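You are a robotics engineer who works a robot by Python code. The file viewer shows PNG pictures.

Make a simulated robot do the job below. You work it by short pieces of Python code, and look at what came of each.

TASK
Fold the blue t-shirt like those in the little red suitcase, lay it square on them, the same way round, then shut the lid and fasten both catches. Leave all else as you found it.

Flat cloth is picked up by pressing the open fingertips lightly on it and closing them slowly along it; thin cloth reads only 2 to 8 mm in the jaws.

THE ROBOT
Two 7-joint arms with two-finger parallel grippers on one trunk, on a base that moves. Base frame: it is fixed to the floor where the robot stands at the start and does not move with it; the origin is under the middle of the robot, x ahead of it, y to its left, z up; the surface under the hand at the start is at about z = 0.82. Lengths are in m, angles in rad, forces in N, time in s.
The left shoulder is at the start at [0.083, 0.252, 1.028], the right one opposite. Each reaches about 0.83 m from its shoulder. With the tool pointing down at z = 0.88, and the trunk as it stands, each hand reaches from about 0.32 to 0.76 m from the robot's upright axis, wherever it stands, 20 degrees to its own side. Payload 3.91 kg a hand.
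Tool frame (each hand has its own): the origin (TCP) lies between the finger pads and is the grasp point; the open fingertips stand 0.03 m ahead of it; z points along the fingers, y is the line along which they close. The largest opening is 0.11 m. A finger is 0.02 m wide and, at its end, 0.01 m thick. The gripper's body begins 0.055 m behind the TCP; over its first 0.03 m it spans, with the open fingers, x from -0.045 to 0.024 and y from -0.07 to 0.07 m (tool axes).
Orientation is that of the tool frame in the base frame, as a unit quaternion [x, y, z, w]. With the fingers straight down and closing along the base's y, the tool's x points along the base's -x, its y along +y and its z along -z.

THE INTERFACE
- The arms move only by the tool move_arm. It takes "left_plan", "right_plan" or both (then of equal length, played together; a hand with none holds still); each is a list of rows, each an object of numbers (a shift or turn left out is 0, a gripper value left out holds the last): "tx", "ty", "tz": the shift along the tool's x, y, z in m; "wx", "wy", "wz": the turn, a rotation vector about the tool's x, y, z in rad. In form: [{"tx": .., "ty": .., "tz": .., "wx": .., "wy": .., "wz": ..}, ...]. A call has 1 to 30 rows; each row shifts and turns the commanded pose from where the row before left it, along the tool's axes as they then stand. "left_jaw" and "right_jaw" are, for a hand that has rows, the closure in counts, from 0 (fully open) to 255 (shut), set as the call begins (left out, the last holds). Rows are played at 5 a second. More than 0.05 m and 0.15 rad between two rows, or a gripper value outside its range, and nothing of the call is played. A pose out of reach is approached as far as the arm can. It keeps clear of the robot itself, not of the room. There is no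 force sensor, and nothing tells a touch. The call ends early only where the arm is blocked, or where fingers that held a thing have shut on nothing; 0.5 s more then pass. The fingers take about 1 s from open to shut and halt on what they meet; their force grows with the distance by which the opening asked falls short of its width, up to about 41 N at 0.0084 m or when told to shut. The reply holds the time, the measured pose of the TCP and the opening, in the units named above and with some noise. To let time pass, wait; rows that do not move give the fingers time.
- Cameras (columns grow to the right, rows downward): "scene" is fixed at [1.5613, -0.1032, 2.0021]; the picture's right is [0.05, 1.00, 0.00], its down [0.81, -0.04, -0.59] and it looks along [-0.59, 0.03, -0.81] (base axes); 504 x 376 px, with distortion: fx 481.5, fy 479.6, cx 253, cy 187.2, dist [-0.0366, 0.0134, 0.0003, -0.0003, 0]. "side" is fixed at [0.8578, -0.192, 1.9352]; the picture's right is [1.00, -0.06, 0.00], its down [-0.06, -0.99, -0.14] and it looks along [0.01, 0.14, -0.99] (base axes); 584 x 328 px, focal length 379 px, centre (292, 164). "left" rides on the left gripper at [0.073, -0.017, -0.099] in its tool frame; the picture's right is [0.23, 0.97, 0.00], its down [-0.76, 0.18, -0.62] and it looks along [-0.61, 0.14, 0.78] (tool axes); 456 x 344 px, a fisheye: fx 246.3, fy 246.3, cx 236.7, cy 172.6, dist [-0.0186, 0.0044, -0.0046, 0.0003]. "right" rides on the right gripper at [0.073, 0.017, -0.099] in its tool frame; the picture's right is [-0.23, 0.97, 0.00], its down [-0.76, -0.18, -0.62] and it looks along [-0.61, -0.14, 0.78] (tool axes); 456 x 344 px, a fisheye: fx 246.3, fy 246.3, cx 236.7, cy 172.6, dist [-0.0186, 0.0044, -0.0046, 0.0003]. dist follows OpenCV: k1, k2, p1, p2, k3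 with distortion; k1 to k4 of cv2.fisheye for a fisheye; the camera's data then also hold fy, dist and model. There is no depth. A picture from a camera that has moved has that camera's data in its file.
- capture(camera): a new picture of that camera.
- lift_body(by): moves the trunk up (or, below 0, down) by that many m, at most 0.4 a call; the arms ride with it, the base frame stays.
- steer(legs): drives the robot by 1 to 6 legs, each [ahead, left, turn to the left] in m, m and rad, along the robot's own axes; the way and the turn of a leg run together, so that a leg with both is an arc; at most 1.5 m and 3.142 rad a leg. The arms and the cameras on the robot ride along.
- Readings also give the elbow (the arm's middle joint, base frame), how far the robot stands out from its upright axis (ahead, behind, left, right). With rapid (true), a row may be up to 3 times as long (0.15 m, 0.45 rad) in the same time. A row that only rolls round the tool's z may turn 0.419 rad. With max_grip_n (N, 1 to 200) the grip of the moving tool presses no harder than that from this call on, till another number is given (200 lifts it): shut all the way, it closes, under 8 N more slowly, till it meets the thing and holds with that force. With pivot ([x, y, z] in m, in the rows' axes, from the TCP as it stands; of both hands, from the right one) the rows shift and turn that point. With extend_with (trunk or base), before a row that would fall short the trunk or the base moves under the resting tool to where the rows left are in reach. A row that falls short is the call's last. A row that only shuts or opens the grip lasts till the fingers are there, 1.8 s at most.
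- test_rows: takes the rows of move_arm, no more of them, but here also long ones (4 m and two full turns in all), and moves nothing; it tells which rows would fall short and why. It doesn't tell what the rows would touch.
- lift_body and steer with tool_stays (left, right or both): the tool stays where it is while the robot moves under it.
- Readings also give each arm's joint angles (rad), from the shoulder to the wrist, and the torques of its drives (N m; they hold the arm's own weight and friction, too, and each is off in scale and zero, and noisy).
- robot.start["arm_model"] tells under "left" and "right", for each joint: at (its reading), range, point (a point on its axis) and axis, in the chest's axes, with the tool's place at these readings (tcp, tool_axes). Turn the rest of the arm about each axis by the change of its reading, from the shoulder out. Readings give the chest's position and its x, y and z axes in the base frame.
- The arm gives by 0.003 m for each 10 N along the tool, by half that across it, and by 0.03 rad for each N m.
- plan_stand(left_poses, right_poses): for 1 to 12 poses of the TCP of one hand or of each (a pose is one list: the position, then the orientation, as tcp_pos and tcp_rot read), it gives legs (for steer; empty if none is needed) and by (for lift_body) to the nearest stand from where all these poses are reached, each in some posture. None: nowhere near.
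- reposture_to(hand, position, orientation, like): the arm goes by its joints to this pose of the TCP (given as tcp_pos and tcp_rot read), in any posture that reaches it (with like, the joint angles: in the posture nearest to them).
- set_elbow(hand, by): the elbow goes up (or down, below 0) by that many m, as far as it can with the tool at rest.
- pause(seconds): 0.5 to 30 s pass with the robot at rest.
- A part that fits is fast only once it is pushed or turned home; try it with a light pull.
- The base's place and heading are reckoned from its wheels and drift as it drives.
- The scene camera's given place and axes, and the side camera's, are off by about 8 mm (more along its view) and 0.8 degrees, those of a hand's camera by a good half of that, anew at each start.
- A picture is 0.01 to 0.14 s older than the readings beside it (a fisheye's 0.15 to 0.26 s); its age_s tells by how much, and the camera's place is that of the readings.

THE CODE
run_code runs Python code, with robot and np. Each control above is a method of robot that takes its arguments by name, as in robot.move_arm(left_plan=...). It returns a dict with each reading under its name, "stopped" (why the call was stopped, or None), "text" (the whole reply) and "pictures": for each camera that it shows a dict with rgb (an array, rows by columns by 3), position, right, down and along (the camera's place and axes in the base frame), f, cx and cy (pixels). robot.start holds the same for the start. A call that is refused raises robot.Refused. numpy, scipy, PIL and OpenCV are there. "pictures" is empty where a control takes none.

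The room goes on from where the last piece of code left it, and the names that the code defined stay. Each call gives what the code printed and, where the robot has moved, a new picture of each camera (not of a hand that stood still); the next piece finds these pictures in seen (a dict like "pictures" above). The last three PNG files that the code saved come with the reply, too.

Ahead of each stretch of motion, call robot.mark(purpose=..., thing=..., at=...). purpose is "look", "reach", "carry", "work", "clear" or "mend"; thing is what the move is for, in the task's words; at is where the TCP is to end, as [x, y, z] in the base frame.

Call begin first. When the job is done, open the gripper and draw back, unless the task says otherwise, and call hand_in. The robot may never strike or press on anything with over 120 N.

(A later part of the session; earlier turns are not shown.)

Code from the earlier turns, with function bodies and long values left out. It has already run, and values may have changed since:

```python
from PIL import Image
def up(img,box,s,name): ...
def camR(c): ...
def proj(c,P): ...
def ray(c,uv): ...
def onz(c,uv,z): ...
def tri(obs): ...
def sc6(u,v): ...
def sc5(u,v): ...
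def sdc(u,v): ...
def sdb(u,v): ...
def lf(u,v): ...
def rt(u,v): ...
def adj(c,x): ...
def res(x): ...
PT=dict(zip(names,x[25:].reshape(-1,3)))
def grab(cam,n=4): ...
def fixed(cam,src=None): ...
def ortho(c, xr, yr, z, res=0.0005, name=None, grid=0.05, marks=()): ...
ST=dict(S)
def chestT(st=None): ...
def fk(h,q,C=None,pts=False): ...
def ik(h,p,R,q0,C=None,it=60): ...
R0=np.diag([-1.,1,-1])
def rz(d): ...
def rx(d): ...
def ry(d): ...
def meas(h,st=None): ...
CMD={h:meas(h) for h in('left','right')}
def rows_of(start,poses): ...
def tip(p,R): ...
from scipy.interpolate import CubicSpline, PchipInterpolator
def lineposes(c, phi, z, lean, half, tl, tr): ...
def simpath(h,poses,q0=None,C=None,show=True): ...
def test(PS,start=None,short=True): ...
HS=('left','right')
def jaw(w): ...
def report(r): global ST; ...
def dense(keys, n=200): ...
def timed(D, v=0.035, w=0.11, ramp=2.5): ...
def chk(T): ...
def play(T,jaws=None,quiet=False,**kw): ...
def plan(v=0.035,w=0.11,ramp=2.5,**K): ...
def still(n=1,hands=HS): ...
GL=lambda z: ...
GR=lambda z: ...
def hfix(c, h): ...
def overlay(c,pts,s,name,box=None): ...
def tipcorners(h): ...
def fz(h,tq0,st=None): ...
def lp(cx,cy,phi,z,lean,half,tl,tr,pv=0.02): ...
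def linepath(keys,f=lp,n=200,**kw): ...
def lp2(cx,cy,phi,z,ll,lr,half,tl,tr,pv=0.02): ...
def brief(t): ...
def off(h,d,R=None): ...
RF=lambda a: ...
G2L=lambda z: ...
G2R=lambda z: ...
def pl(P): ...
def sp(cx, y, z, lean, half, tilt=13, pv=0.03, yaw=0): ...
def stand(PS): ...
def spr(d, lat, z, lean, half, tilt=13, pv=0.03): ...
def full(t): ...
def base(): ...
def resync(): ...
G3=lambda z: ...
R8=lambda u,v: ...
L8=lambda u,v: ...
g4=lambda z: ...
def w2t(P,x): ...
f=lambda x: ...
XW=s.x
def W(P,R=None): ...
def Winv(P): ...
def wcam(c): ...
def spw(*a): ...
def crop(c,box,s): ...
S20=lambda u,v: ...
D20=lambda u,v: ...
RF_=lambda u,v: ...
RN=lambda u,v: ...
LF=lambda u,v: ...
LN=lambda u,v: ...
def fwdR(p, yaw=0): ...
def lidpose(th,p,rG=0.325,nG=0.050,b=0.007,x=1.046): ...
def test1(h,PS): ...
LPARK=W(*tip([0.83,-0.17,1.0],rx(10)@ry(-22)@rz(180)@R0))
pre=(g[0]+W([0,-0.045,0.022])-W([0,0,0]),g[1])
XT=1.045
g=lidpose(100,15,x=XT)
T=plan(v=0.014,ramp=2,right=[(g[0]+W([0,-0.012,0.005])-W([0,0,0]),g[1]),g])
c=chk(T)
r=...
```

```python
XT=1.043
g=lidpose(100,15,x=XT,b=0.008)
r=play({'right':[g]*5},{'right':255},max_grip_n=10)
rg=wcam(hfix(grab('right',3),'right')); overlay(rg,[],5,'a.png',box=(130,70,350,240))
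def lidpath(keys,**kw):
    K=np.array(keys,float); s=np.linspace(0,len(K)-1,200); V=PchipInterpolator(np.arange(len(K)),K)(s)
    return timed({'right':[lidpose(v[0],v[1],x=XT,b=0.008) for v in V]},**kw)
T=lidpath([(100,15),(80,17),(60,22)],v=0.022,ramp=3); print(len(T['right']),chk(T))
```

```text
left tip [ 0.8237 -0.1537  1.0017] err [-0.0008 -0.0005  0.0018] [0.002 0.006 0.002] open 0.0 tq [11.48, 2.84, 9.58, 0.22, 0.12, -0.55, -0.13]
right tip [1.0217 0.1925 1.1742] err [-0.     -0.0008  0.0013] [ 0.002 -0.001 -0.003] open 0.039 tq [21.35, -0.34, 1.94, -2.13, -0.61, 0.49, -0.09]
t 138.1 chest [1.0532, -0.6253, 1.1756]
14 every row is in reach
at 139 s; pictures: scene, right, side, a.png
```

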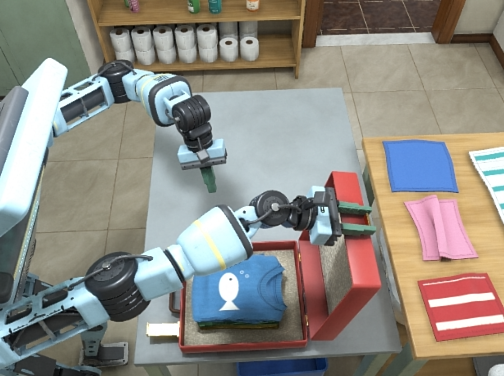

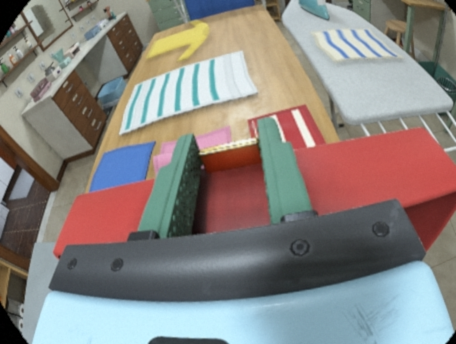

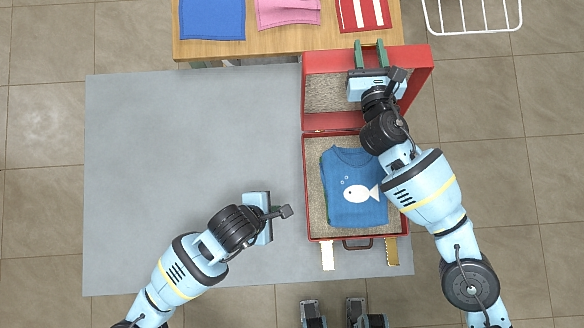

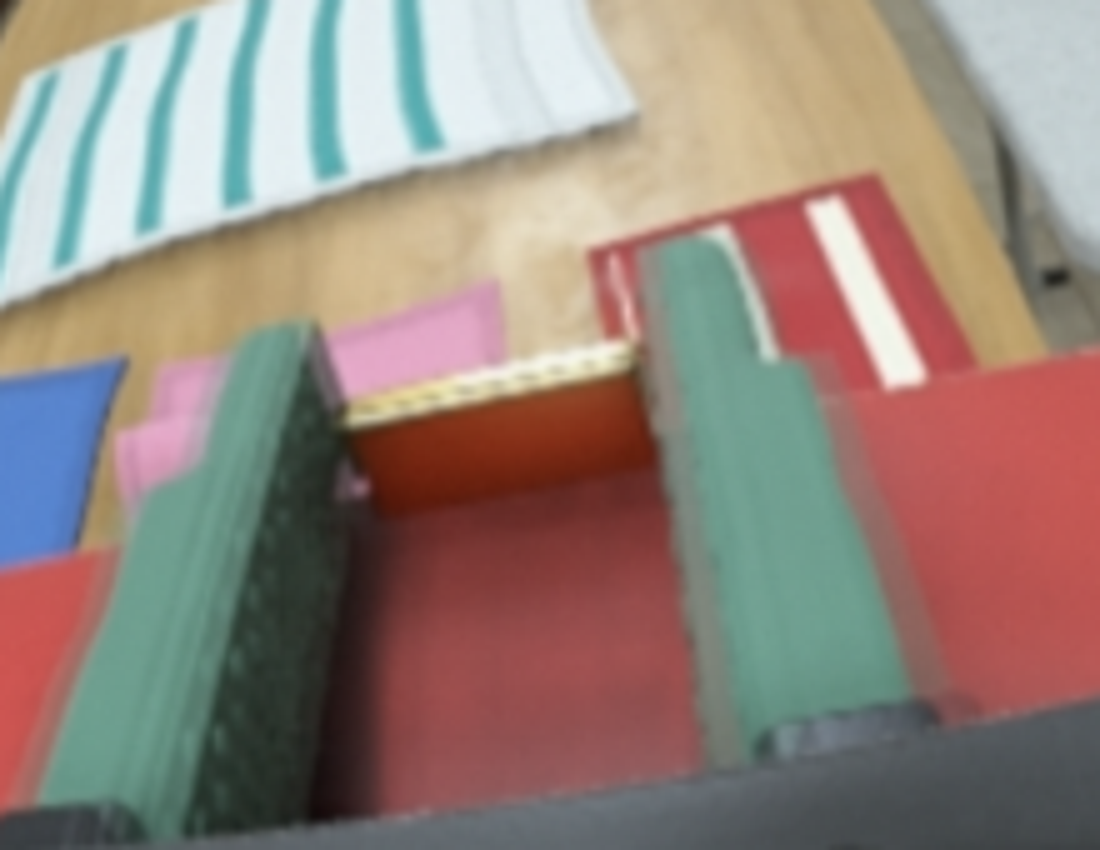

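```python
robot.mark(purpose='work',thing='lid',at=[float(a) for a in lidpose(0,48,x=XT,b=0.008)[0]])
T=lidpath([(100,15),(89,15),(77,16)],v=0.022,ramp=3)
T={'right':[CMD['right']]+T['right']}
r=play(T)
rg=wcam(hfix(grab('right',2),'right')); sc=grab('scene',2); sd=grab('side',2)
overlay(rg,[],5,'a.png',box=(130,70,350,240))
overlay(sc,[PT[n] for n in('rimNR','rimFR','rimFL','catchN_a','catchF_b')],4,'b.png',box=(130,150,400,376))
```

```text
left tip [ 0.8238 -0.1537  1.002 ] err [-0.0007 -0.0004  0.0021] [-0.     0.006  0.   ] open 0.0 tq [10.92, 3.1, 9.73, 0.37, 0.05, -0.56, -0.12]
right tip [1.0281 0.0626 1.1909] err [ 0.0004 -0.0008  0.0013] [ 0.015 -0.007  0.003] open 0.0358 tq [16.48, 0.08, 6.18, -2.91, -0.32, 0.08, 0.01]
t 140.9 chest [1.0533, -0.6252, 1.1757]
at 141 s; pictures: scene, right, side, a.png, b.png
```

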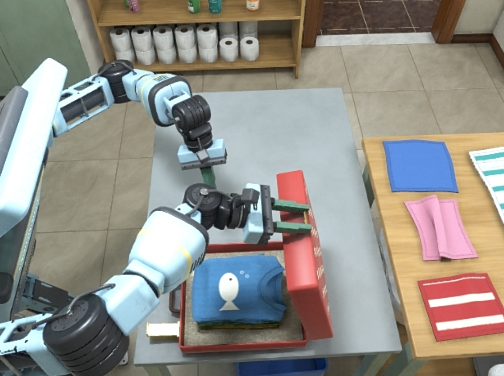

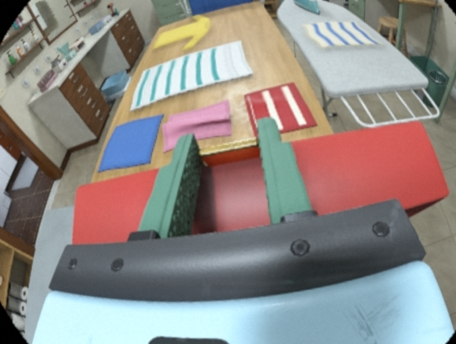

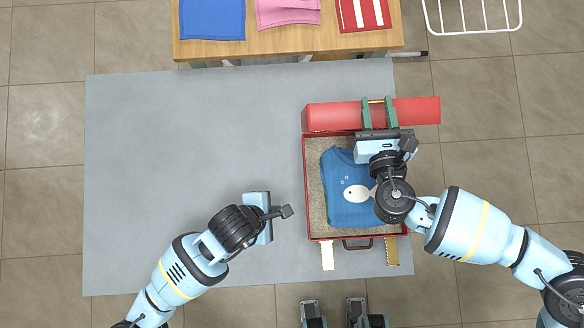

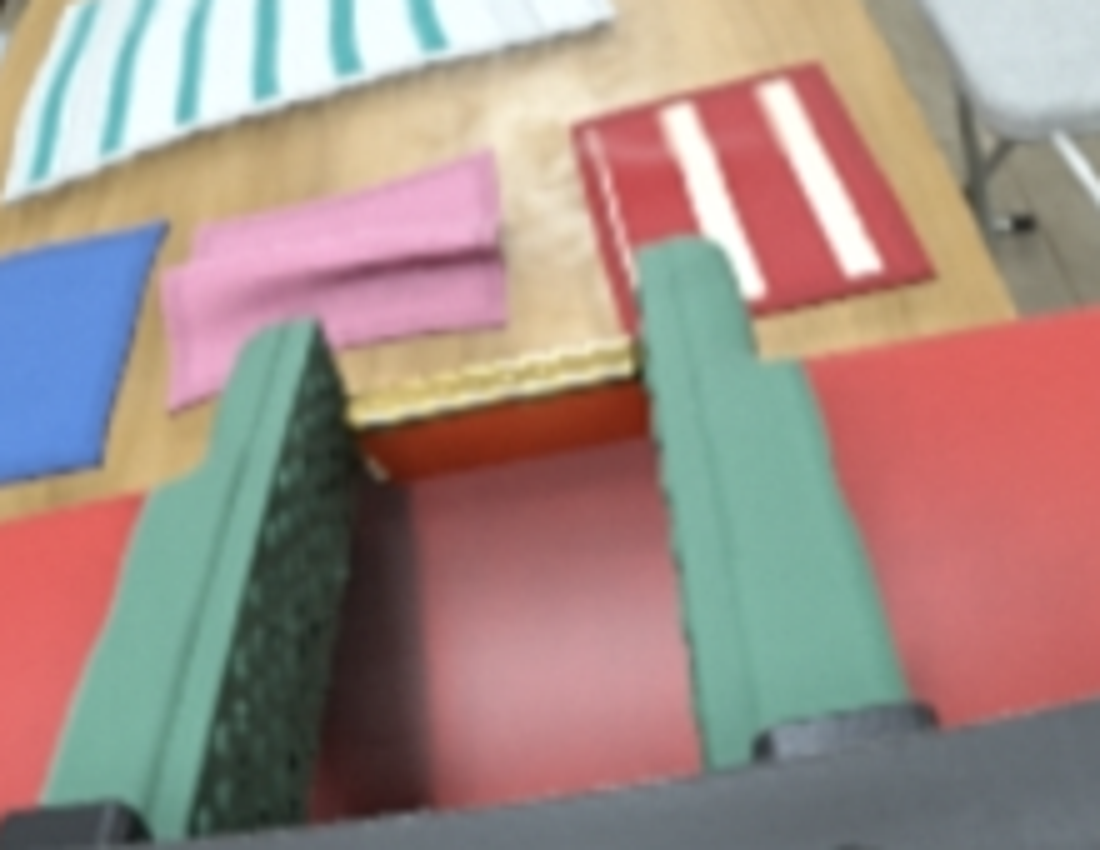

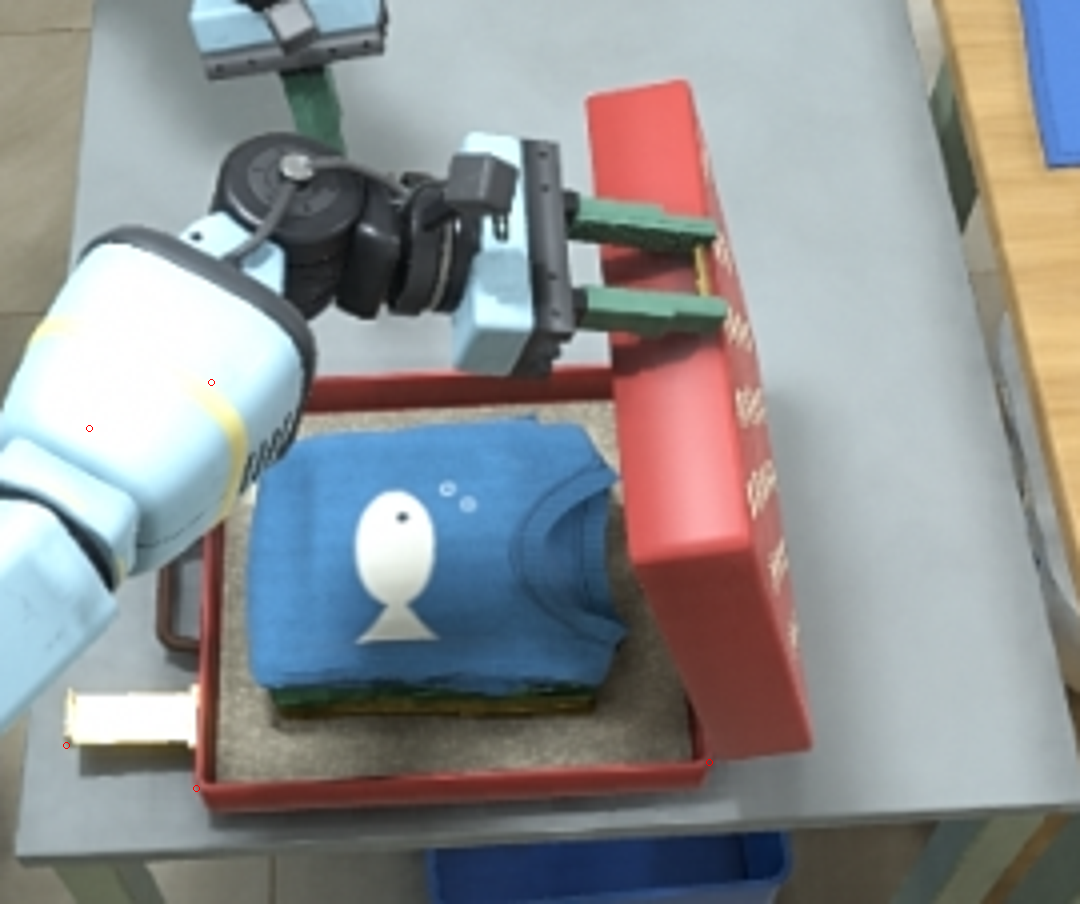

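```python
T=lidpath([(77,16),(52,22),(26,36)],v=0.026,ramp=3); c=chk(T); print(len(T['right']),c[:300])
if 'every row' in c:
    r=play(T)
    rg=wcam(hfix(grab('right',2),'right')); sc=grab('scene',2); lg=wcam(hfix(grab('left',2),'left'))
    overlay(rg,[],5,'a.png',box=(130,70,350,240))
    overlay(sc,[PT[n] for n in('rimNR','rimFR','rimFL','catchN_a','catchF_b')],4,'b.png',box=(130,150,400,376))
```

```text
15 every row is in reach
left tip [ 0.8238 -0.1541  1.0021] err [-0.0007 -0.0009  0.0022] [-0.     0.006  0.002] open 0.0 tq [11.52, 2.81, 9.4, 0.15, 0.07, -0.57, -0.09]
right tip [ 1.04   -0.1851  1.0475] err [ 0.0007 -0.0017  0.0013] [ 0.002 -0.003  0.001] open 0.0358 tq [11.94, 0.19, 5.62, -1.79, -0.75, -0.34, 0.02]
t 144.2 chest [1.0532, -0.6262, 1.1764]
at 144 s; pictures: scene, right, side, a.png, b.png
```

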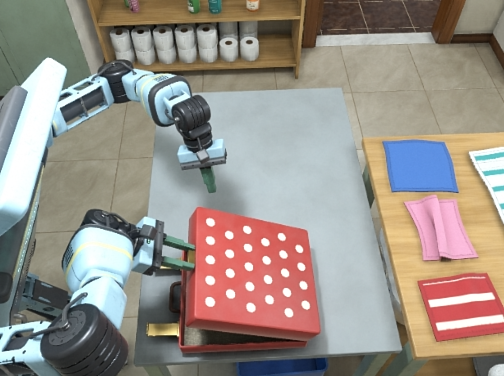

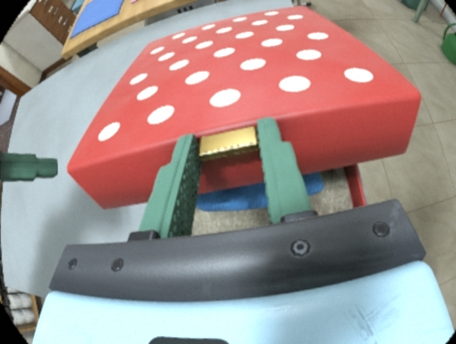

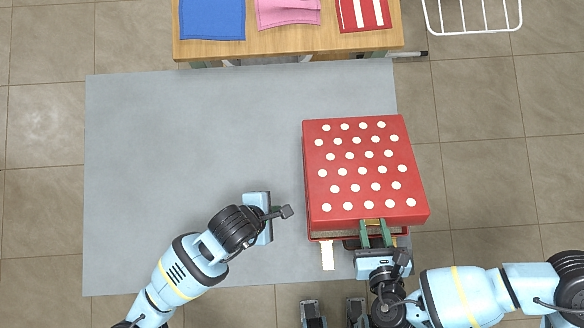

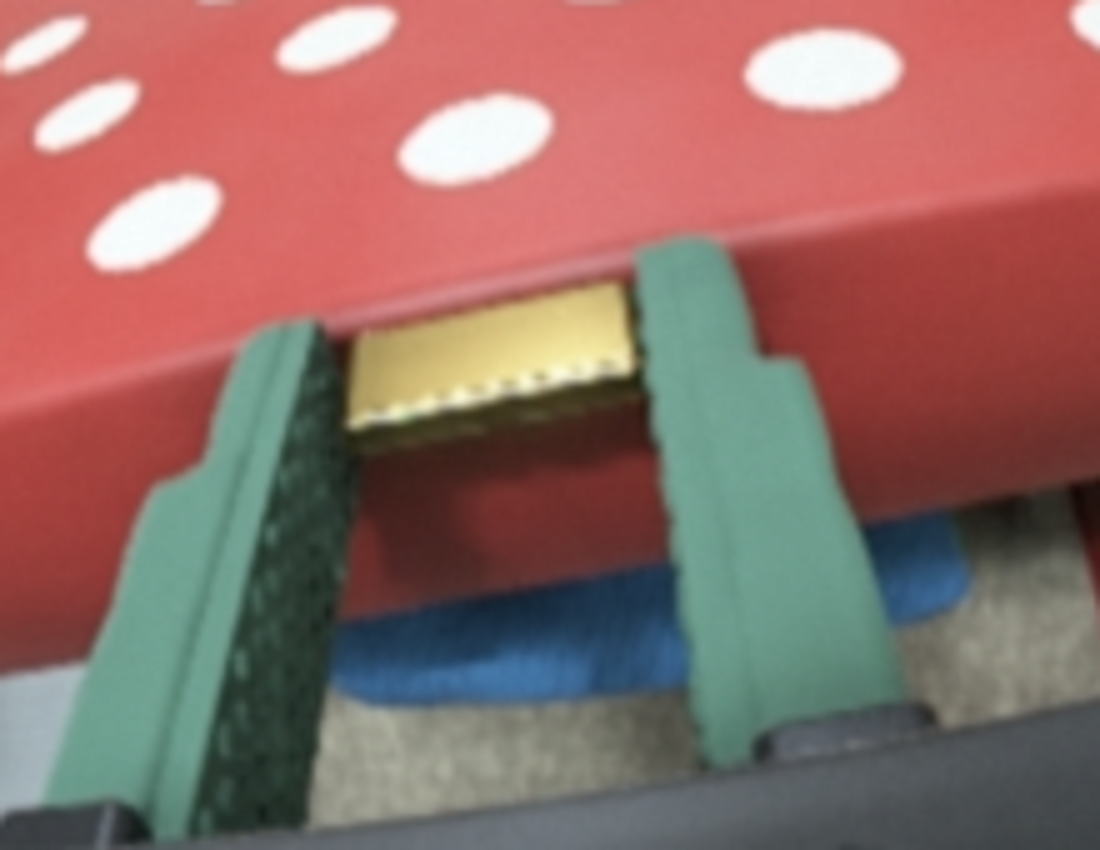

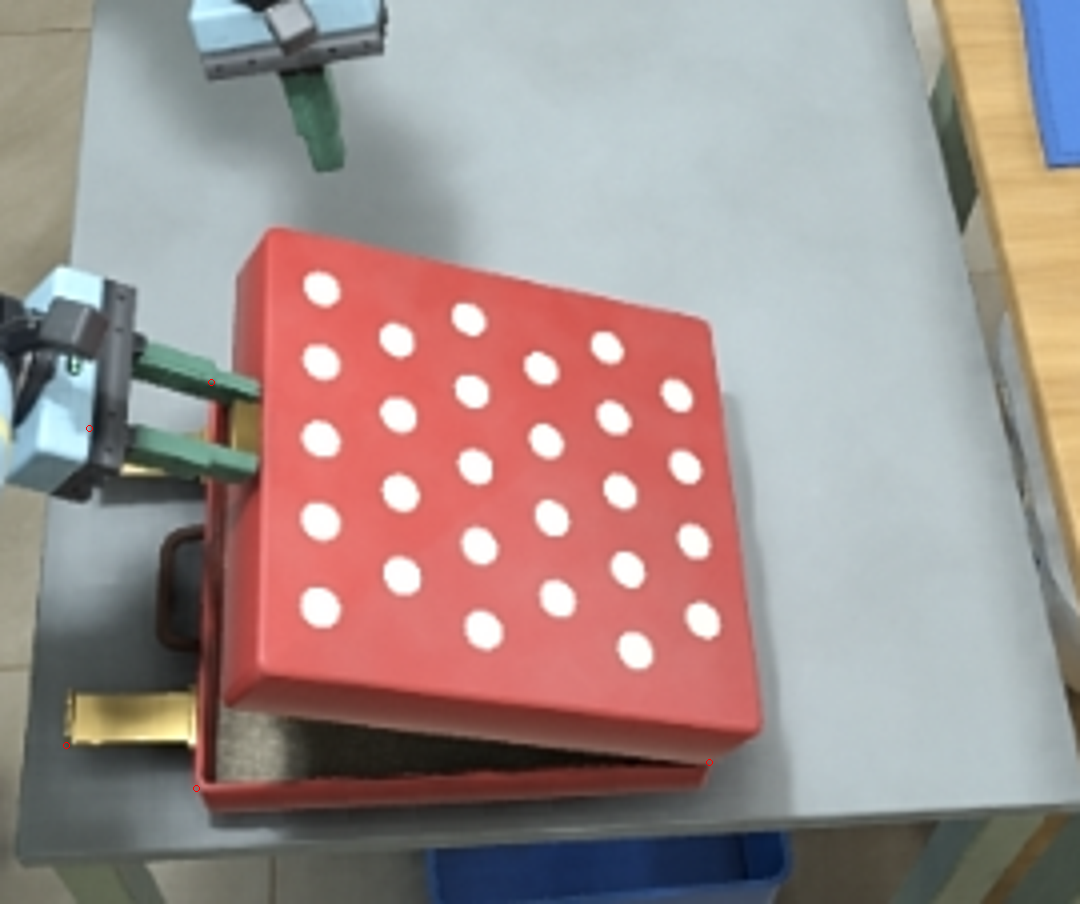

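```python
T=lidpath([(26,36),(13,42),(0,47)],v=0.02,ramp=3.5); c=chk(T); print(len(T['right']),c[:300])
if 'every row' in c:
    r=play(T)
    rg=wcam(hfix(grab('right',2),'right')); sc=grab('scene',3); lg=wcam(hfix(grab('left',3),'left')); sd=grab('side',3)
    overlay(lg,[],4,'a.png',box=(80,0,420,150))
    overlay(sc,[PT[n] for n in('rimNR','rimFR','rimFL','catchN_a','catchF_b')],6,'b.png',box=(130,210,340,376))
```

```text
11 every row is in reach
left tip [ 0.8235 -0.155   1.0025] err [-0.001  -0.0017  0.0026] [-0.     0.006  0.   ] open 0.0 tq [11.14, 2.75, 9.45, 0.41, 0.05, -0.67, -0.14]
right tip [ 1.0411 -0.2409  0.9115] err [-0.0007 -0.0019  0.0036] [0.012 0.002 0.003] open 0.036 tq [9.94, -0.86, 3.36, -0.26, 0.25, 0.02, 0.06]
t 146.7 chest [1.053, -0.6263, 1.1753]
at 147 s; pictures: scene, right, side, a.png, b.png
```

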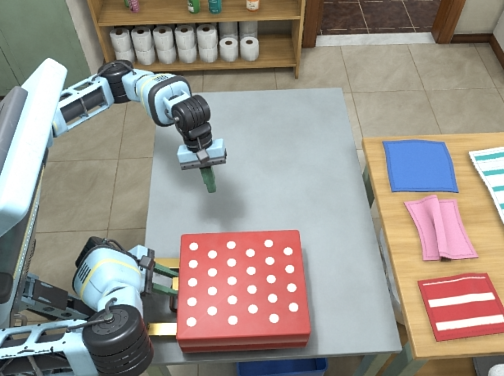

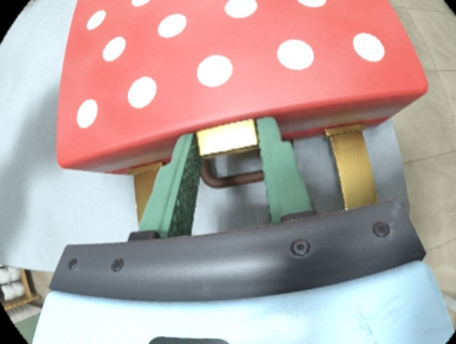

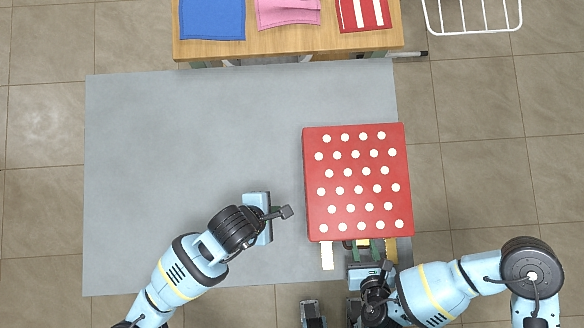

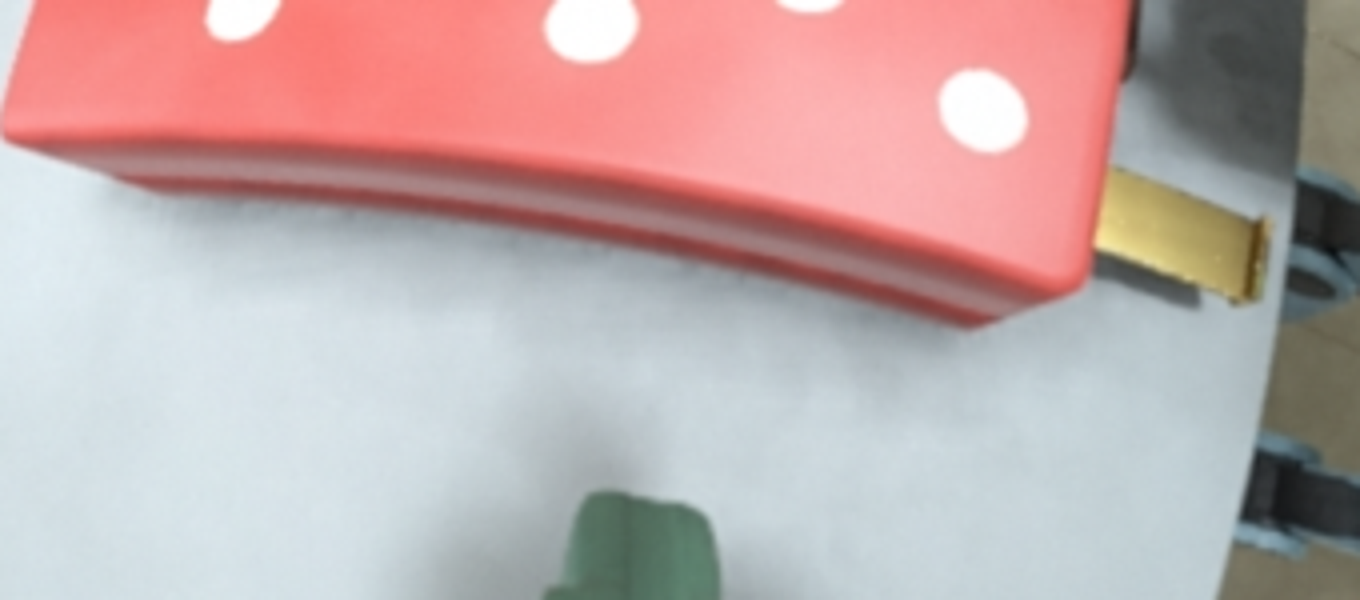

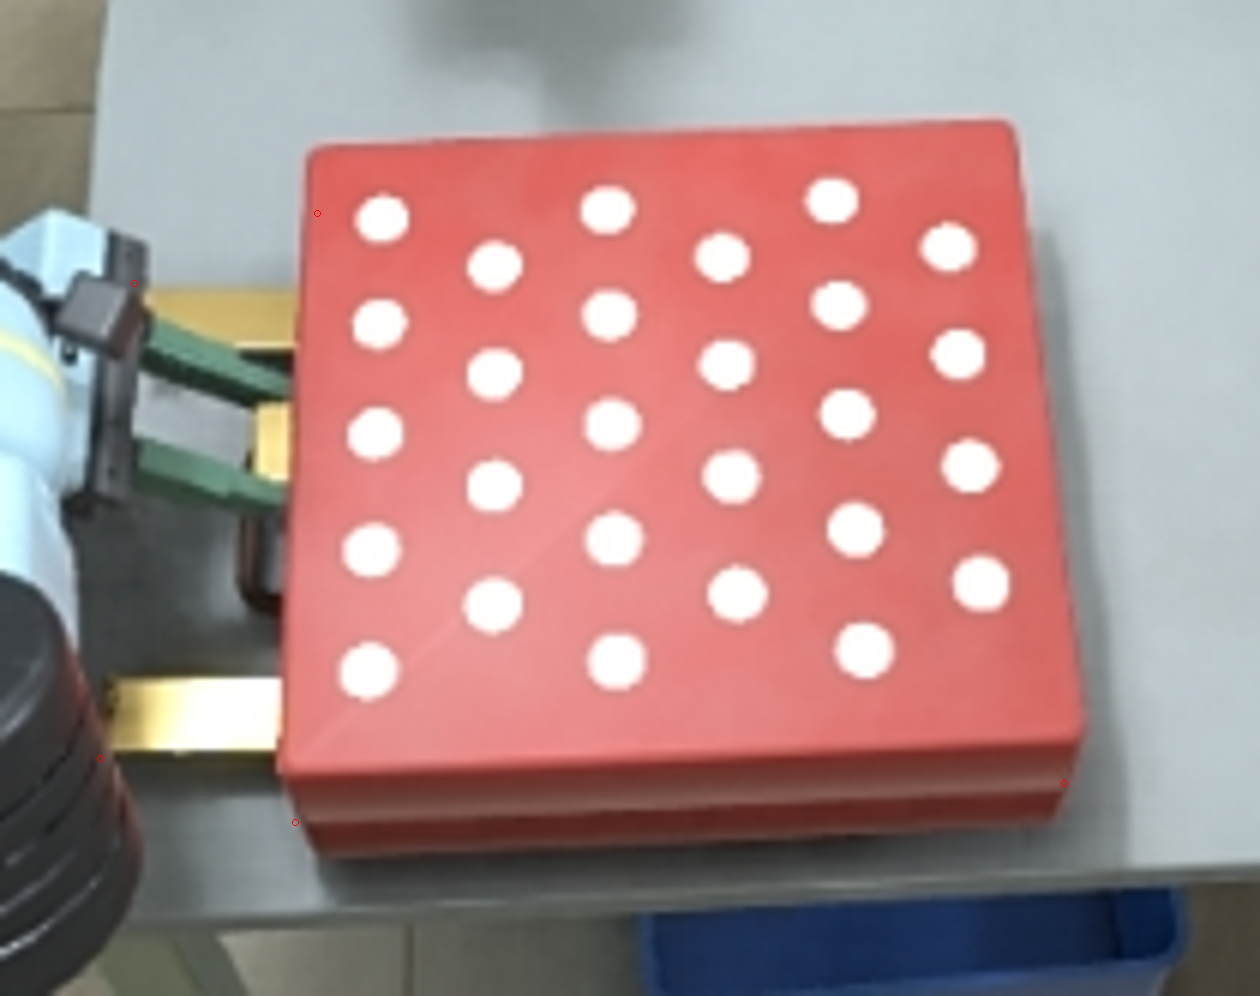

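```python
Cy,Cz,CL=-0.2635,0.854,0.073
def catchpose(x,phi,p,rho=0.058,gap=0.0,yaw=0,back=0.0):
    f=np.radians(phi); er=np.array([0,-np.cos(f),np.sin(f)]); eo=np.array([0,-np.sin(f),-np.cos(f)])
    o=0.002+gap+max(0,(CL-rho)*np.tan(np.radians(max(0,p-phi))))
    R=fwdR(p,yaw); E=np.array([x,Cy,Cz])+rho*er+o*eo-back*R[:,2]
    return W(E-0.01*R[:,0]-0.03*R[:,2],R)
def t2(L,R_): return full(robot.test_rows(left_plan=rows_of(CMD['left'],L),right_plan=rows_of(CMD['right'],R_))['text'])
BR=lambda z,x=1.03,y=-0.15: W(*tip([x,y,z],rx(8)@ry(-12)@rz(180)@R0))
for p in(25,35,45):
    Rr=[(CMD['right'][0]-0.04*CMD['right'][1][:,2],CMD['right'][1])]
    Rr+=[catchpose(1.135,5,p,gap=0.004,back=0.04),catchpose(1.135,5,p,gap=0.004),catchpose(1.135,45,p),catchpose(1.135,90,p),catchpose(1.135,90,p,back=0.06),
         catchpose(0.956,5,p,gap=0.004,back=0.04),catchpose(0.956,5,p,gap=0.004),catchpose(0.956,45,p),catchpose(0.956,90,p)]
    print(p,t2([BR(0.97)]+[BR(0.92)]*9,Rr))
print(tri([(sc,(130+308/6,210+148/6)),(sd,(308,241))]),tri([(sc,(130+278/6,210+775/6)),(sd,(414.5,234.5))]))
```

```text
25 right: row 2, 3, 6, 7, 8, 9 (row 2: joint 3, 6 at its end (1 is at the shoulder); short by 0.021 m and 0.052 rad; another posture of the arm reaches the last pose
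35 right: row 6 (row 6: joint 4 at its end (1 is at the shoulder); short by 0.036 m and 0.0 rad; another posture of the arm reaches the last pose
45 right: row 2, 6 (row 2: joint 4 at its end (1 is at the shoulder); short by 0.023 m and 0.0 rad; another posture of the arm reaches the last pose
(array([ 0.9023, -0.2552,  0.9128]), [array([ 0.7, -0. ]), array([0.1, 0.6])]) (array([ 1.1832, -0.255 ,  0.9198]), [array([ 0.7, -0. ]), array([0.1, 0.6])])
at 147 s; pictures: scene, side
```

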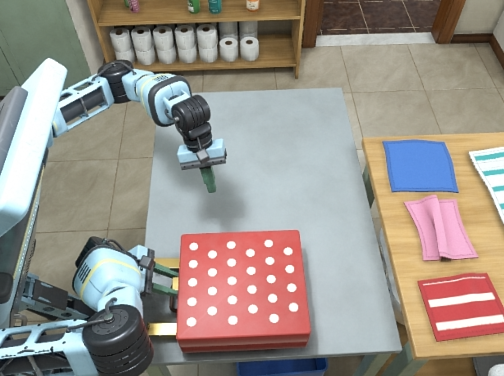

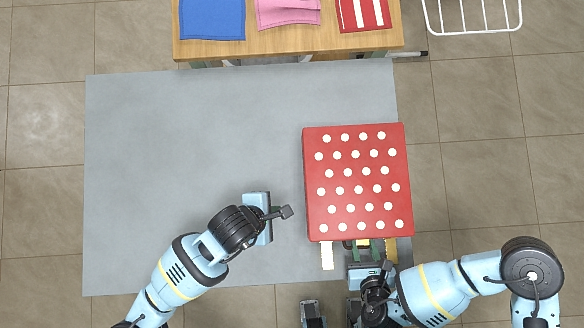

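```python
CMD['left']=meas('left'); CMD['right']=(CMD['right'][0]+np.array([0.0005,-0.0015,0.0013]),CMD['right'][1])
BR=lambda z,x=1.04,y=-0.15: W(*tip([x,y,z],rx(0)@ry(-3)@rz(180)@R0))
PC=36
robot.mark(purpose='clear',thing='lid',at=[float(a) for a in CMD['right'][0]-0.03*CMD['right'][1][:,2]])
back=(CMD['right'][0]+W([0,-0.032,0.006])-W([0,0,0]),rz(XW[3])@fwdR(43))
A=plan(v=0.04,ramp=2,right=[back],left=[W(*tip([0.92,-0.16,0.985],rx(6)@ry(-14)@rz(180)@R0))])
A={h:[CMD[h]]*2+A[h] for h in HS}
c=chk(A); print(len(A['right']),c[:300])
if 'every row' in c:
    r=play(A,{'right':jaw(0.05)},quiet=True,max_grip_n=200)
    robot.mark(purpose='reach',thing='catch',at=[float(a) for a in catchpose(1.135,5,PC,gap=0.004)[0]])
    side=catchpose(1.078,5,PC,gap=0.004)
    B=plan(v=0.022,ramp=2,right=[(side[0]+np.array([-0.012,0,0.035]),rz(XW[3])@fwdR(PC+2)),side],left=[BR(0.96,1.025),BR(0.921)])
    c=chk(B); print(len(B['right']),c[:300])
    if 'every row' in c:
        r=play(B,{'right':255})
        rg=wcam(hfix(grab('right',3),'right')); sc=grab('scene',3); sd=grab('side',3)
        CP=[(x,-0.3355,0.871) for x in(1.12,1.15)]+[(x,-0.266,0.857) for x in(1.12,1.15)]
        overlay(rg,CP+[Winv(p) for p in tipcorners('right')],3,'a.png')
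```

```text
7 every row is in reach
10 every row is in reach
left tip [ 1.0343 -0.123   0.9225] err [0.0008 0.0003 0.0015] [ 0.003 -0.002 -0.003] open 0.0 tq [13.49, -0.88, 7.55, 0.75, 0.03, -0.32, -0.15]
right tip [ 1.0792 -0.2987  0.8359] err [-0.0006  0.0013 -0.    ] [-0.001 -0.     0.001] open 0.0 tq [11.0, -1.44, 4.56, 2.63, -0.52, -0.58, -0.13]
t 151.0 chest [1.0532, -0.626, 1.1761]
at 151 s; pictures: scene, right, left, side, a.png
```

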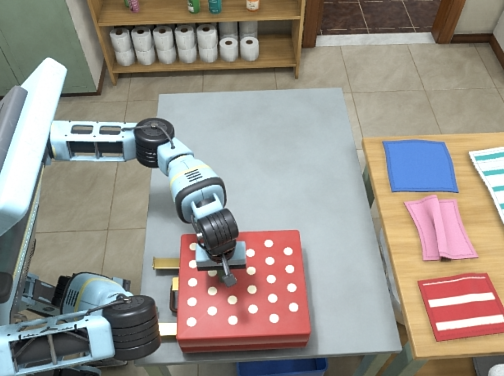

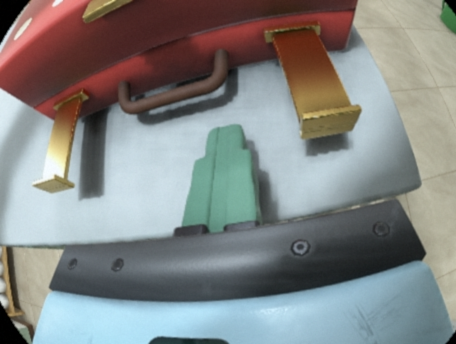

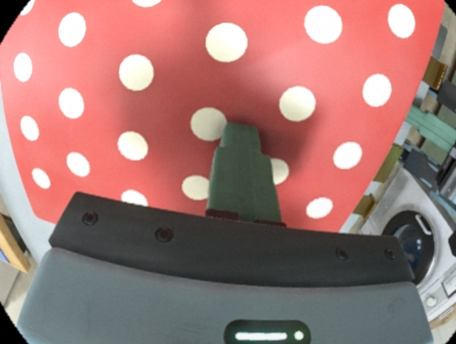

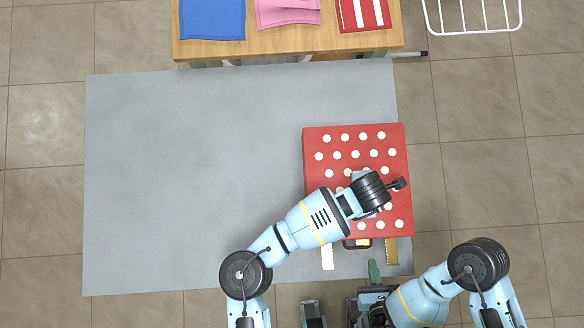

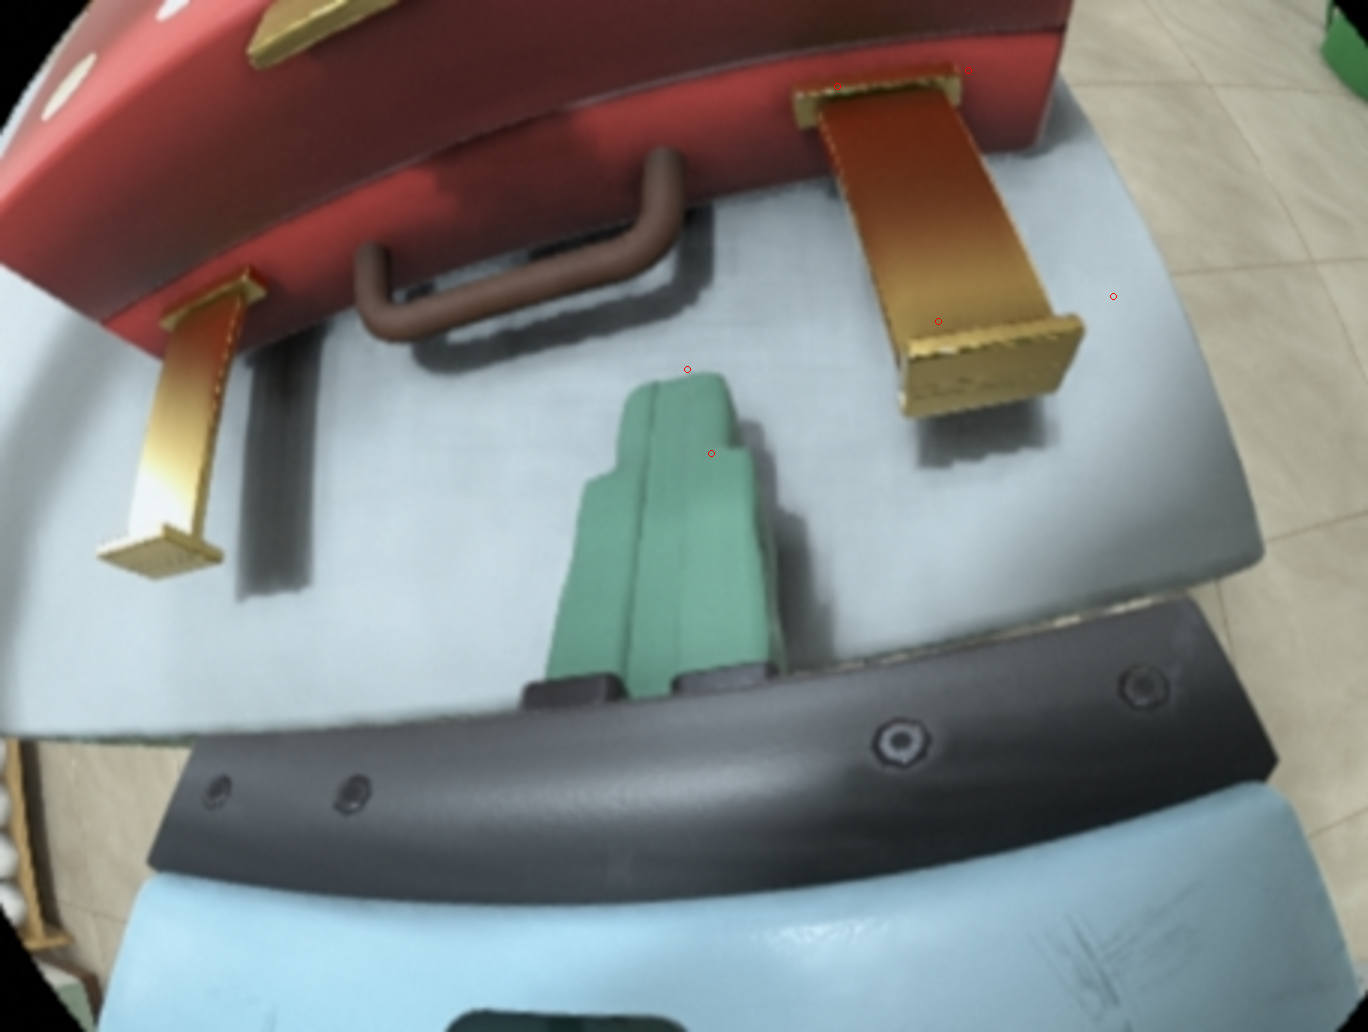

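```python
XC=1.134
TQ={h:ST[h+'_joint torques'] for h in HS}
def carc(x,f0,f1,n=40,**kw): return [catchpose(x,f,PC,**kw) for f in np.linspace(f0,f1,n)]
A=plan(v=0.018,ramp=1.5,right=[catchpose(1.10,5,PC,gap=0.006),catchpose(XC,5,PC,gap=0.006)],left=[BR(0.9145)])
D=dense([A['right'][-1],catchpose(XC,8,PC)],8)+carc(XC,8,72)[1:]
B=timed({'right':D},v=0.011,ramp=2); B['left']=[A['left'][-1]]*len(B['right'])
T={h:A[h]+B[h] for h in HS}
c=chk(T); print(len(T['right']),c[:300])
if 'every row' in c:
    robot.mark(purpose='work',thing='catch',at=[float(a) for a in catchpose(XC,90,PC)[0]])
    r=play(T)
    for h in HS: print(h,fz(h,TQ[h]))
    rg=wcam(hfix(grab('right',3),'right')); sc=grab('scene',3); lg=wcam(hfix(grab('left',2),'left'))
    overlay(rg,[],4,'a.png',box=(80,20,400,250)); overlay(sc,[PT[n] for n in('rimFR','rimFL')],6,'b.png',box=(130,210,340,376))
```

```text
15 every row is in reach
left tip [ 1.0389 -0.1226  0.9225] err [0.005  0.0007 0.0079] [ 0.003 -0.014 -0.005] open 0.0 tq [8.92, 5.53, 1.34, -1.33, -0.56, 1.77, -0.15]
right tip [ 1.1313 -0.2585  0.8984] err [-0.0023 -0.0003 -0.0019] [-0.008  0.004  0.009] open 0.0 tq [14.23, 1.23, 2.38, 2.1, 0.37, -2.13, 0.0]
t 154.3 chest [1.0532, -0.6264, 1.1759]
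left [11.9782  1.8526  9.8719]
right [-8.635  -2.1086 -6.584 ]
at 154 s; pictures: scene, right, left, side, a.png, b.png
```

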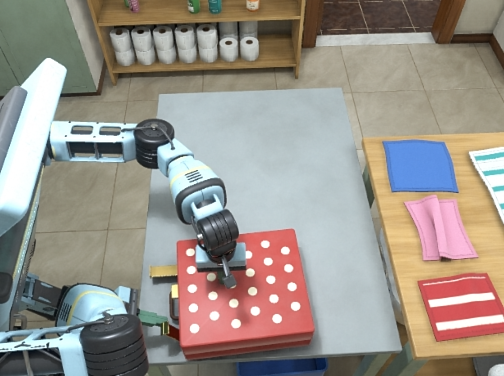

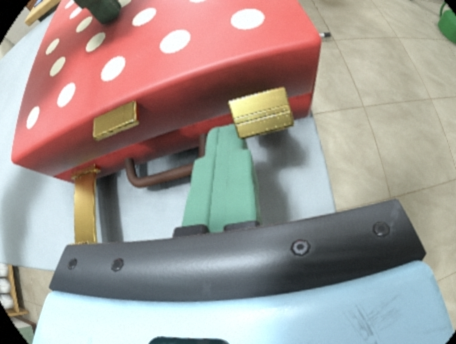

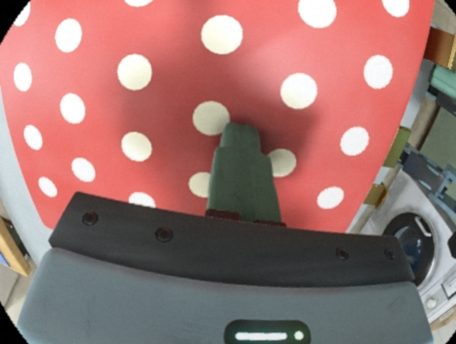

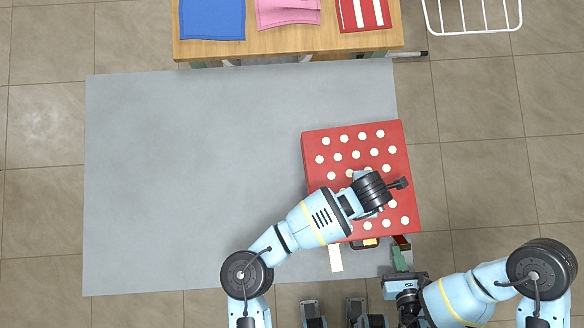

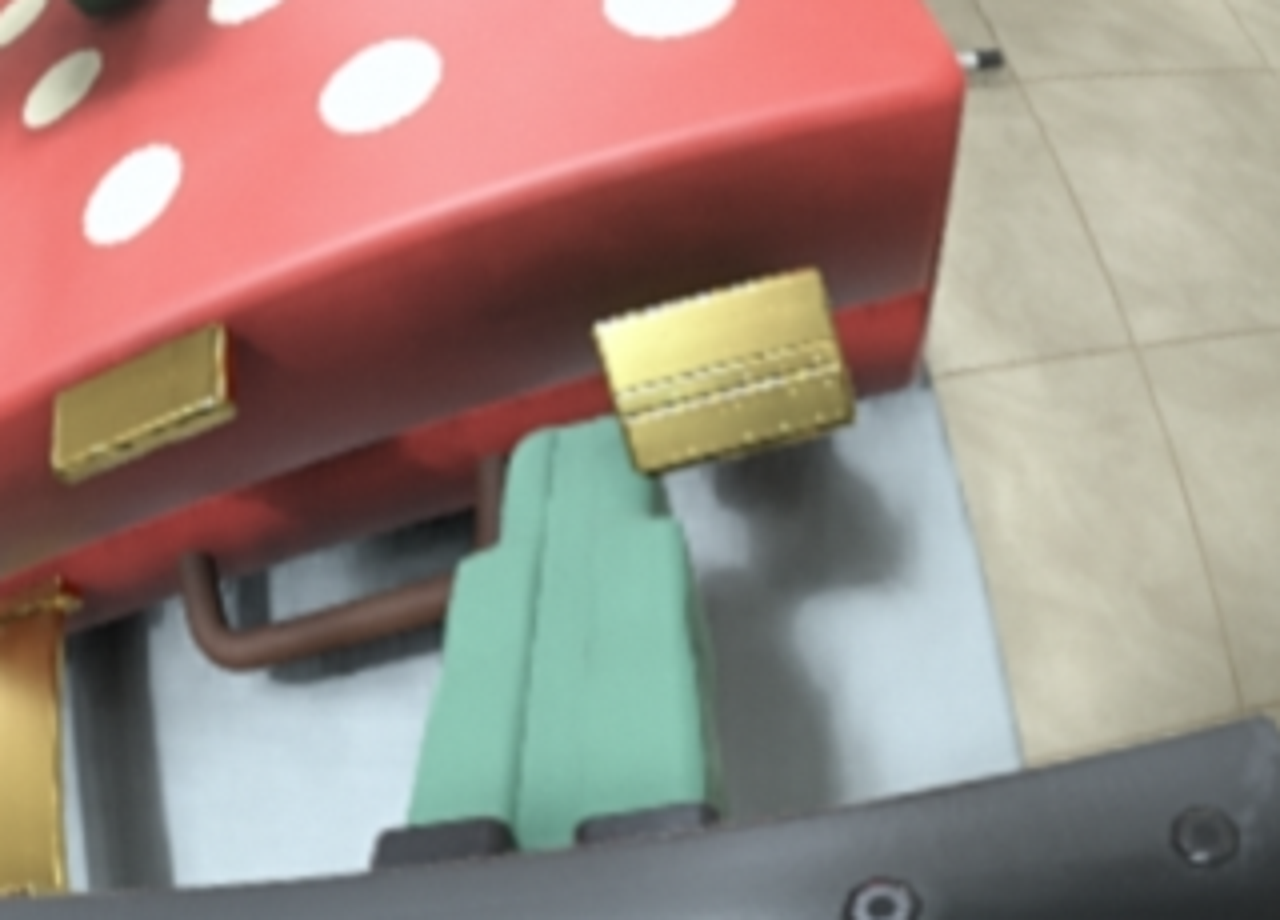

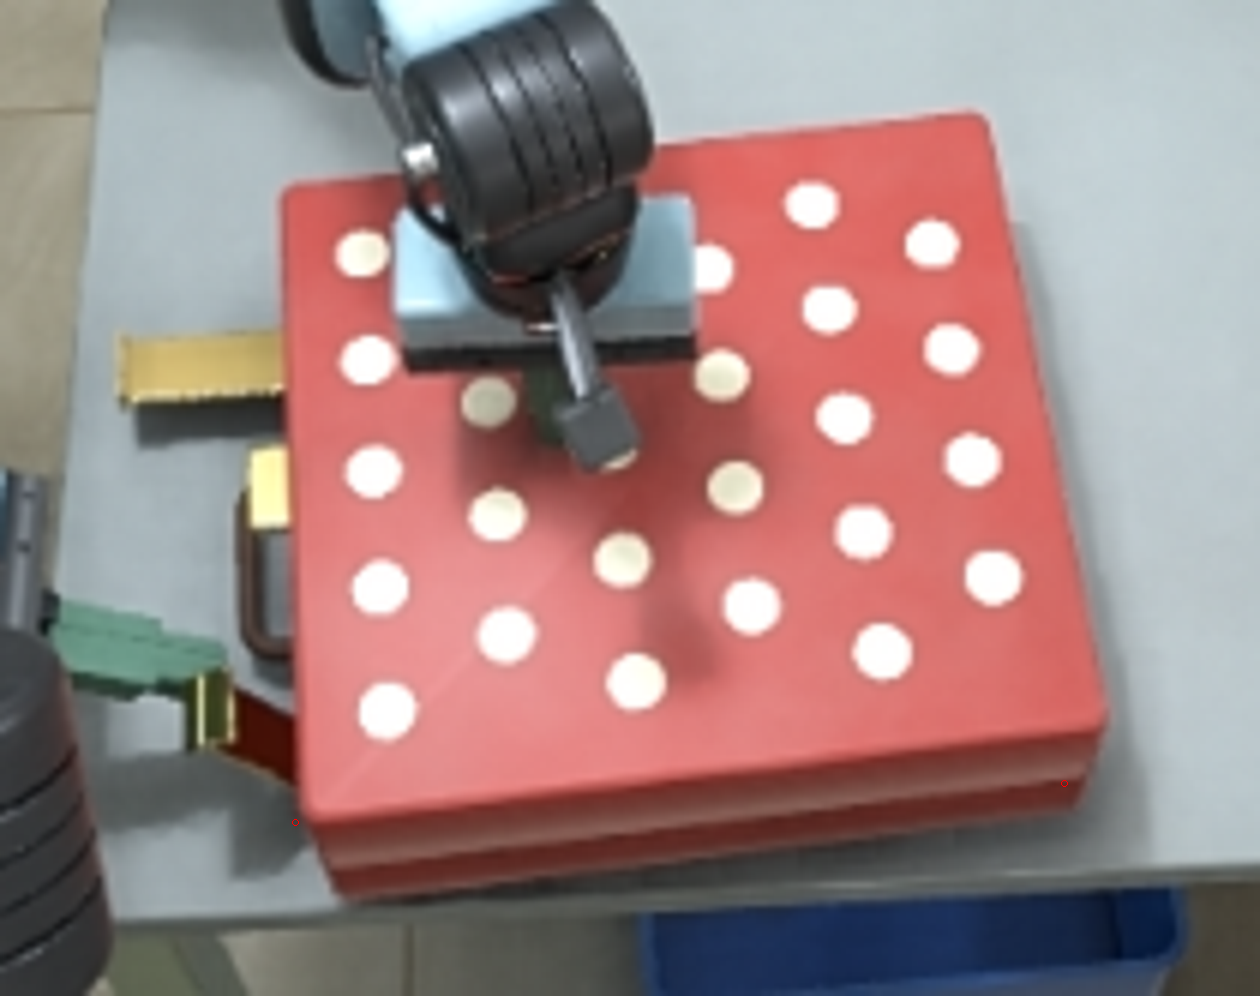

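```python
sd=grab('side',4); sc=grab('scene',4)
ortho(sd,(0.86,1.26),(-0.38,0.1),0.921,0.0004,'a.png')
Image.fromarray(np.hstack([crop(sc,(150,305,195,350),18),crop(sd,(380,225,425,270),18)])).save('b.png')
print(onz(sc,[(130+279/6,210+186/6),(130+989/6,210+108/6),(130+1109/6,210+720/6),(130+303/6,210+822/6)],0.921))
print(onz(sc,[(130+305/6,210+146/6),(130+1015/6,210+118/6),(130+1085/6,210+733/6),(130+277/6,210+775/6)],0.921))
R4=lambda u,v:(rg,(80+u/4,20+v/4)); S6=lambda u,v:(sc,(130+u/6,210+v/6))
for n,a,b in(('hook tip +x',R4(818,268),S6(233,738)),('hook tip -x',R4(594,325),S6(229,670)),('lug +x',R4(853,425),S6(187,747)),('lug -x',R4(643,475),S6(183,678)),('mid +x',R4(840,365),S6(203,745))):
    print(n,tri([a,b]))
print([Winv(p) for p in tipcorners('right')])
```

```text
[[ 0.9257 -0.2675  0.921 ]
 [ 0.9011  0.0417  0.921 ]
 [ 1.1773  0.0608  0.921 ]
 [ 1.202  -0.2463  0.921 ]]
[[ 0.9062 -0.2571  0.921 ]
 [ 0.9067  0.0526  0.921 ]
 [ 1.1819  0.051   0.921 ]
 [ 1.1835 -0.2569  0.921 ]]
hook tip +x (array([ 1.1666, -0.2745,  0.9182]), [array([1.4, 0.4]), array([ 0.2, -0.3])])
hook tip -x (array([ 1.1371, -0.2773,  0.9179]), [array([5.1, 0.8]), array([ 0.3, -1.2])])
lug +x (array([ 1.1665, -0.2939,  0.9085]), [array([0.3, 0. ]), array([ 0. , -0.1])])
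lug -x (array([ 1.1382, -0.2966,  0.9098]), [array([2.2, 0.5]), array([ 0.2, -0.5])])
mid +x (array([ 1.1668, -0.2868,  0.9122]), [array([1.3, 0.5]), array([ 0.2, -0.3])])
[array([ 1.1314, -0.2954,  0.8903]), array([ 1.1314, -0.2954,  0.8903]), array([ 1.1313, -0.2836,  0.9064]), array([ 1.1313, -0.2836,  0.9064])]
at 154 s; pictures: a.png, b.png
```

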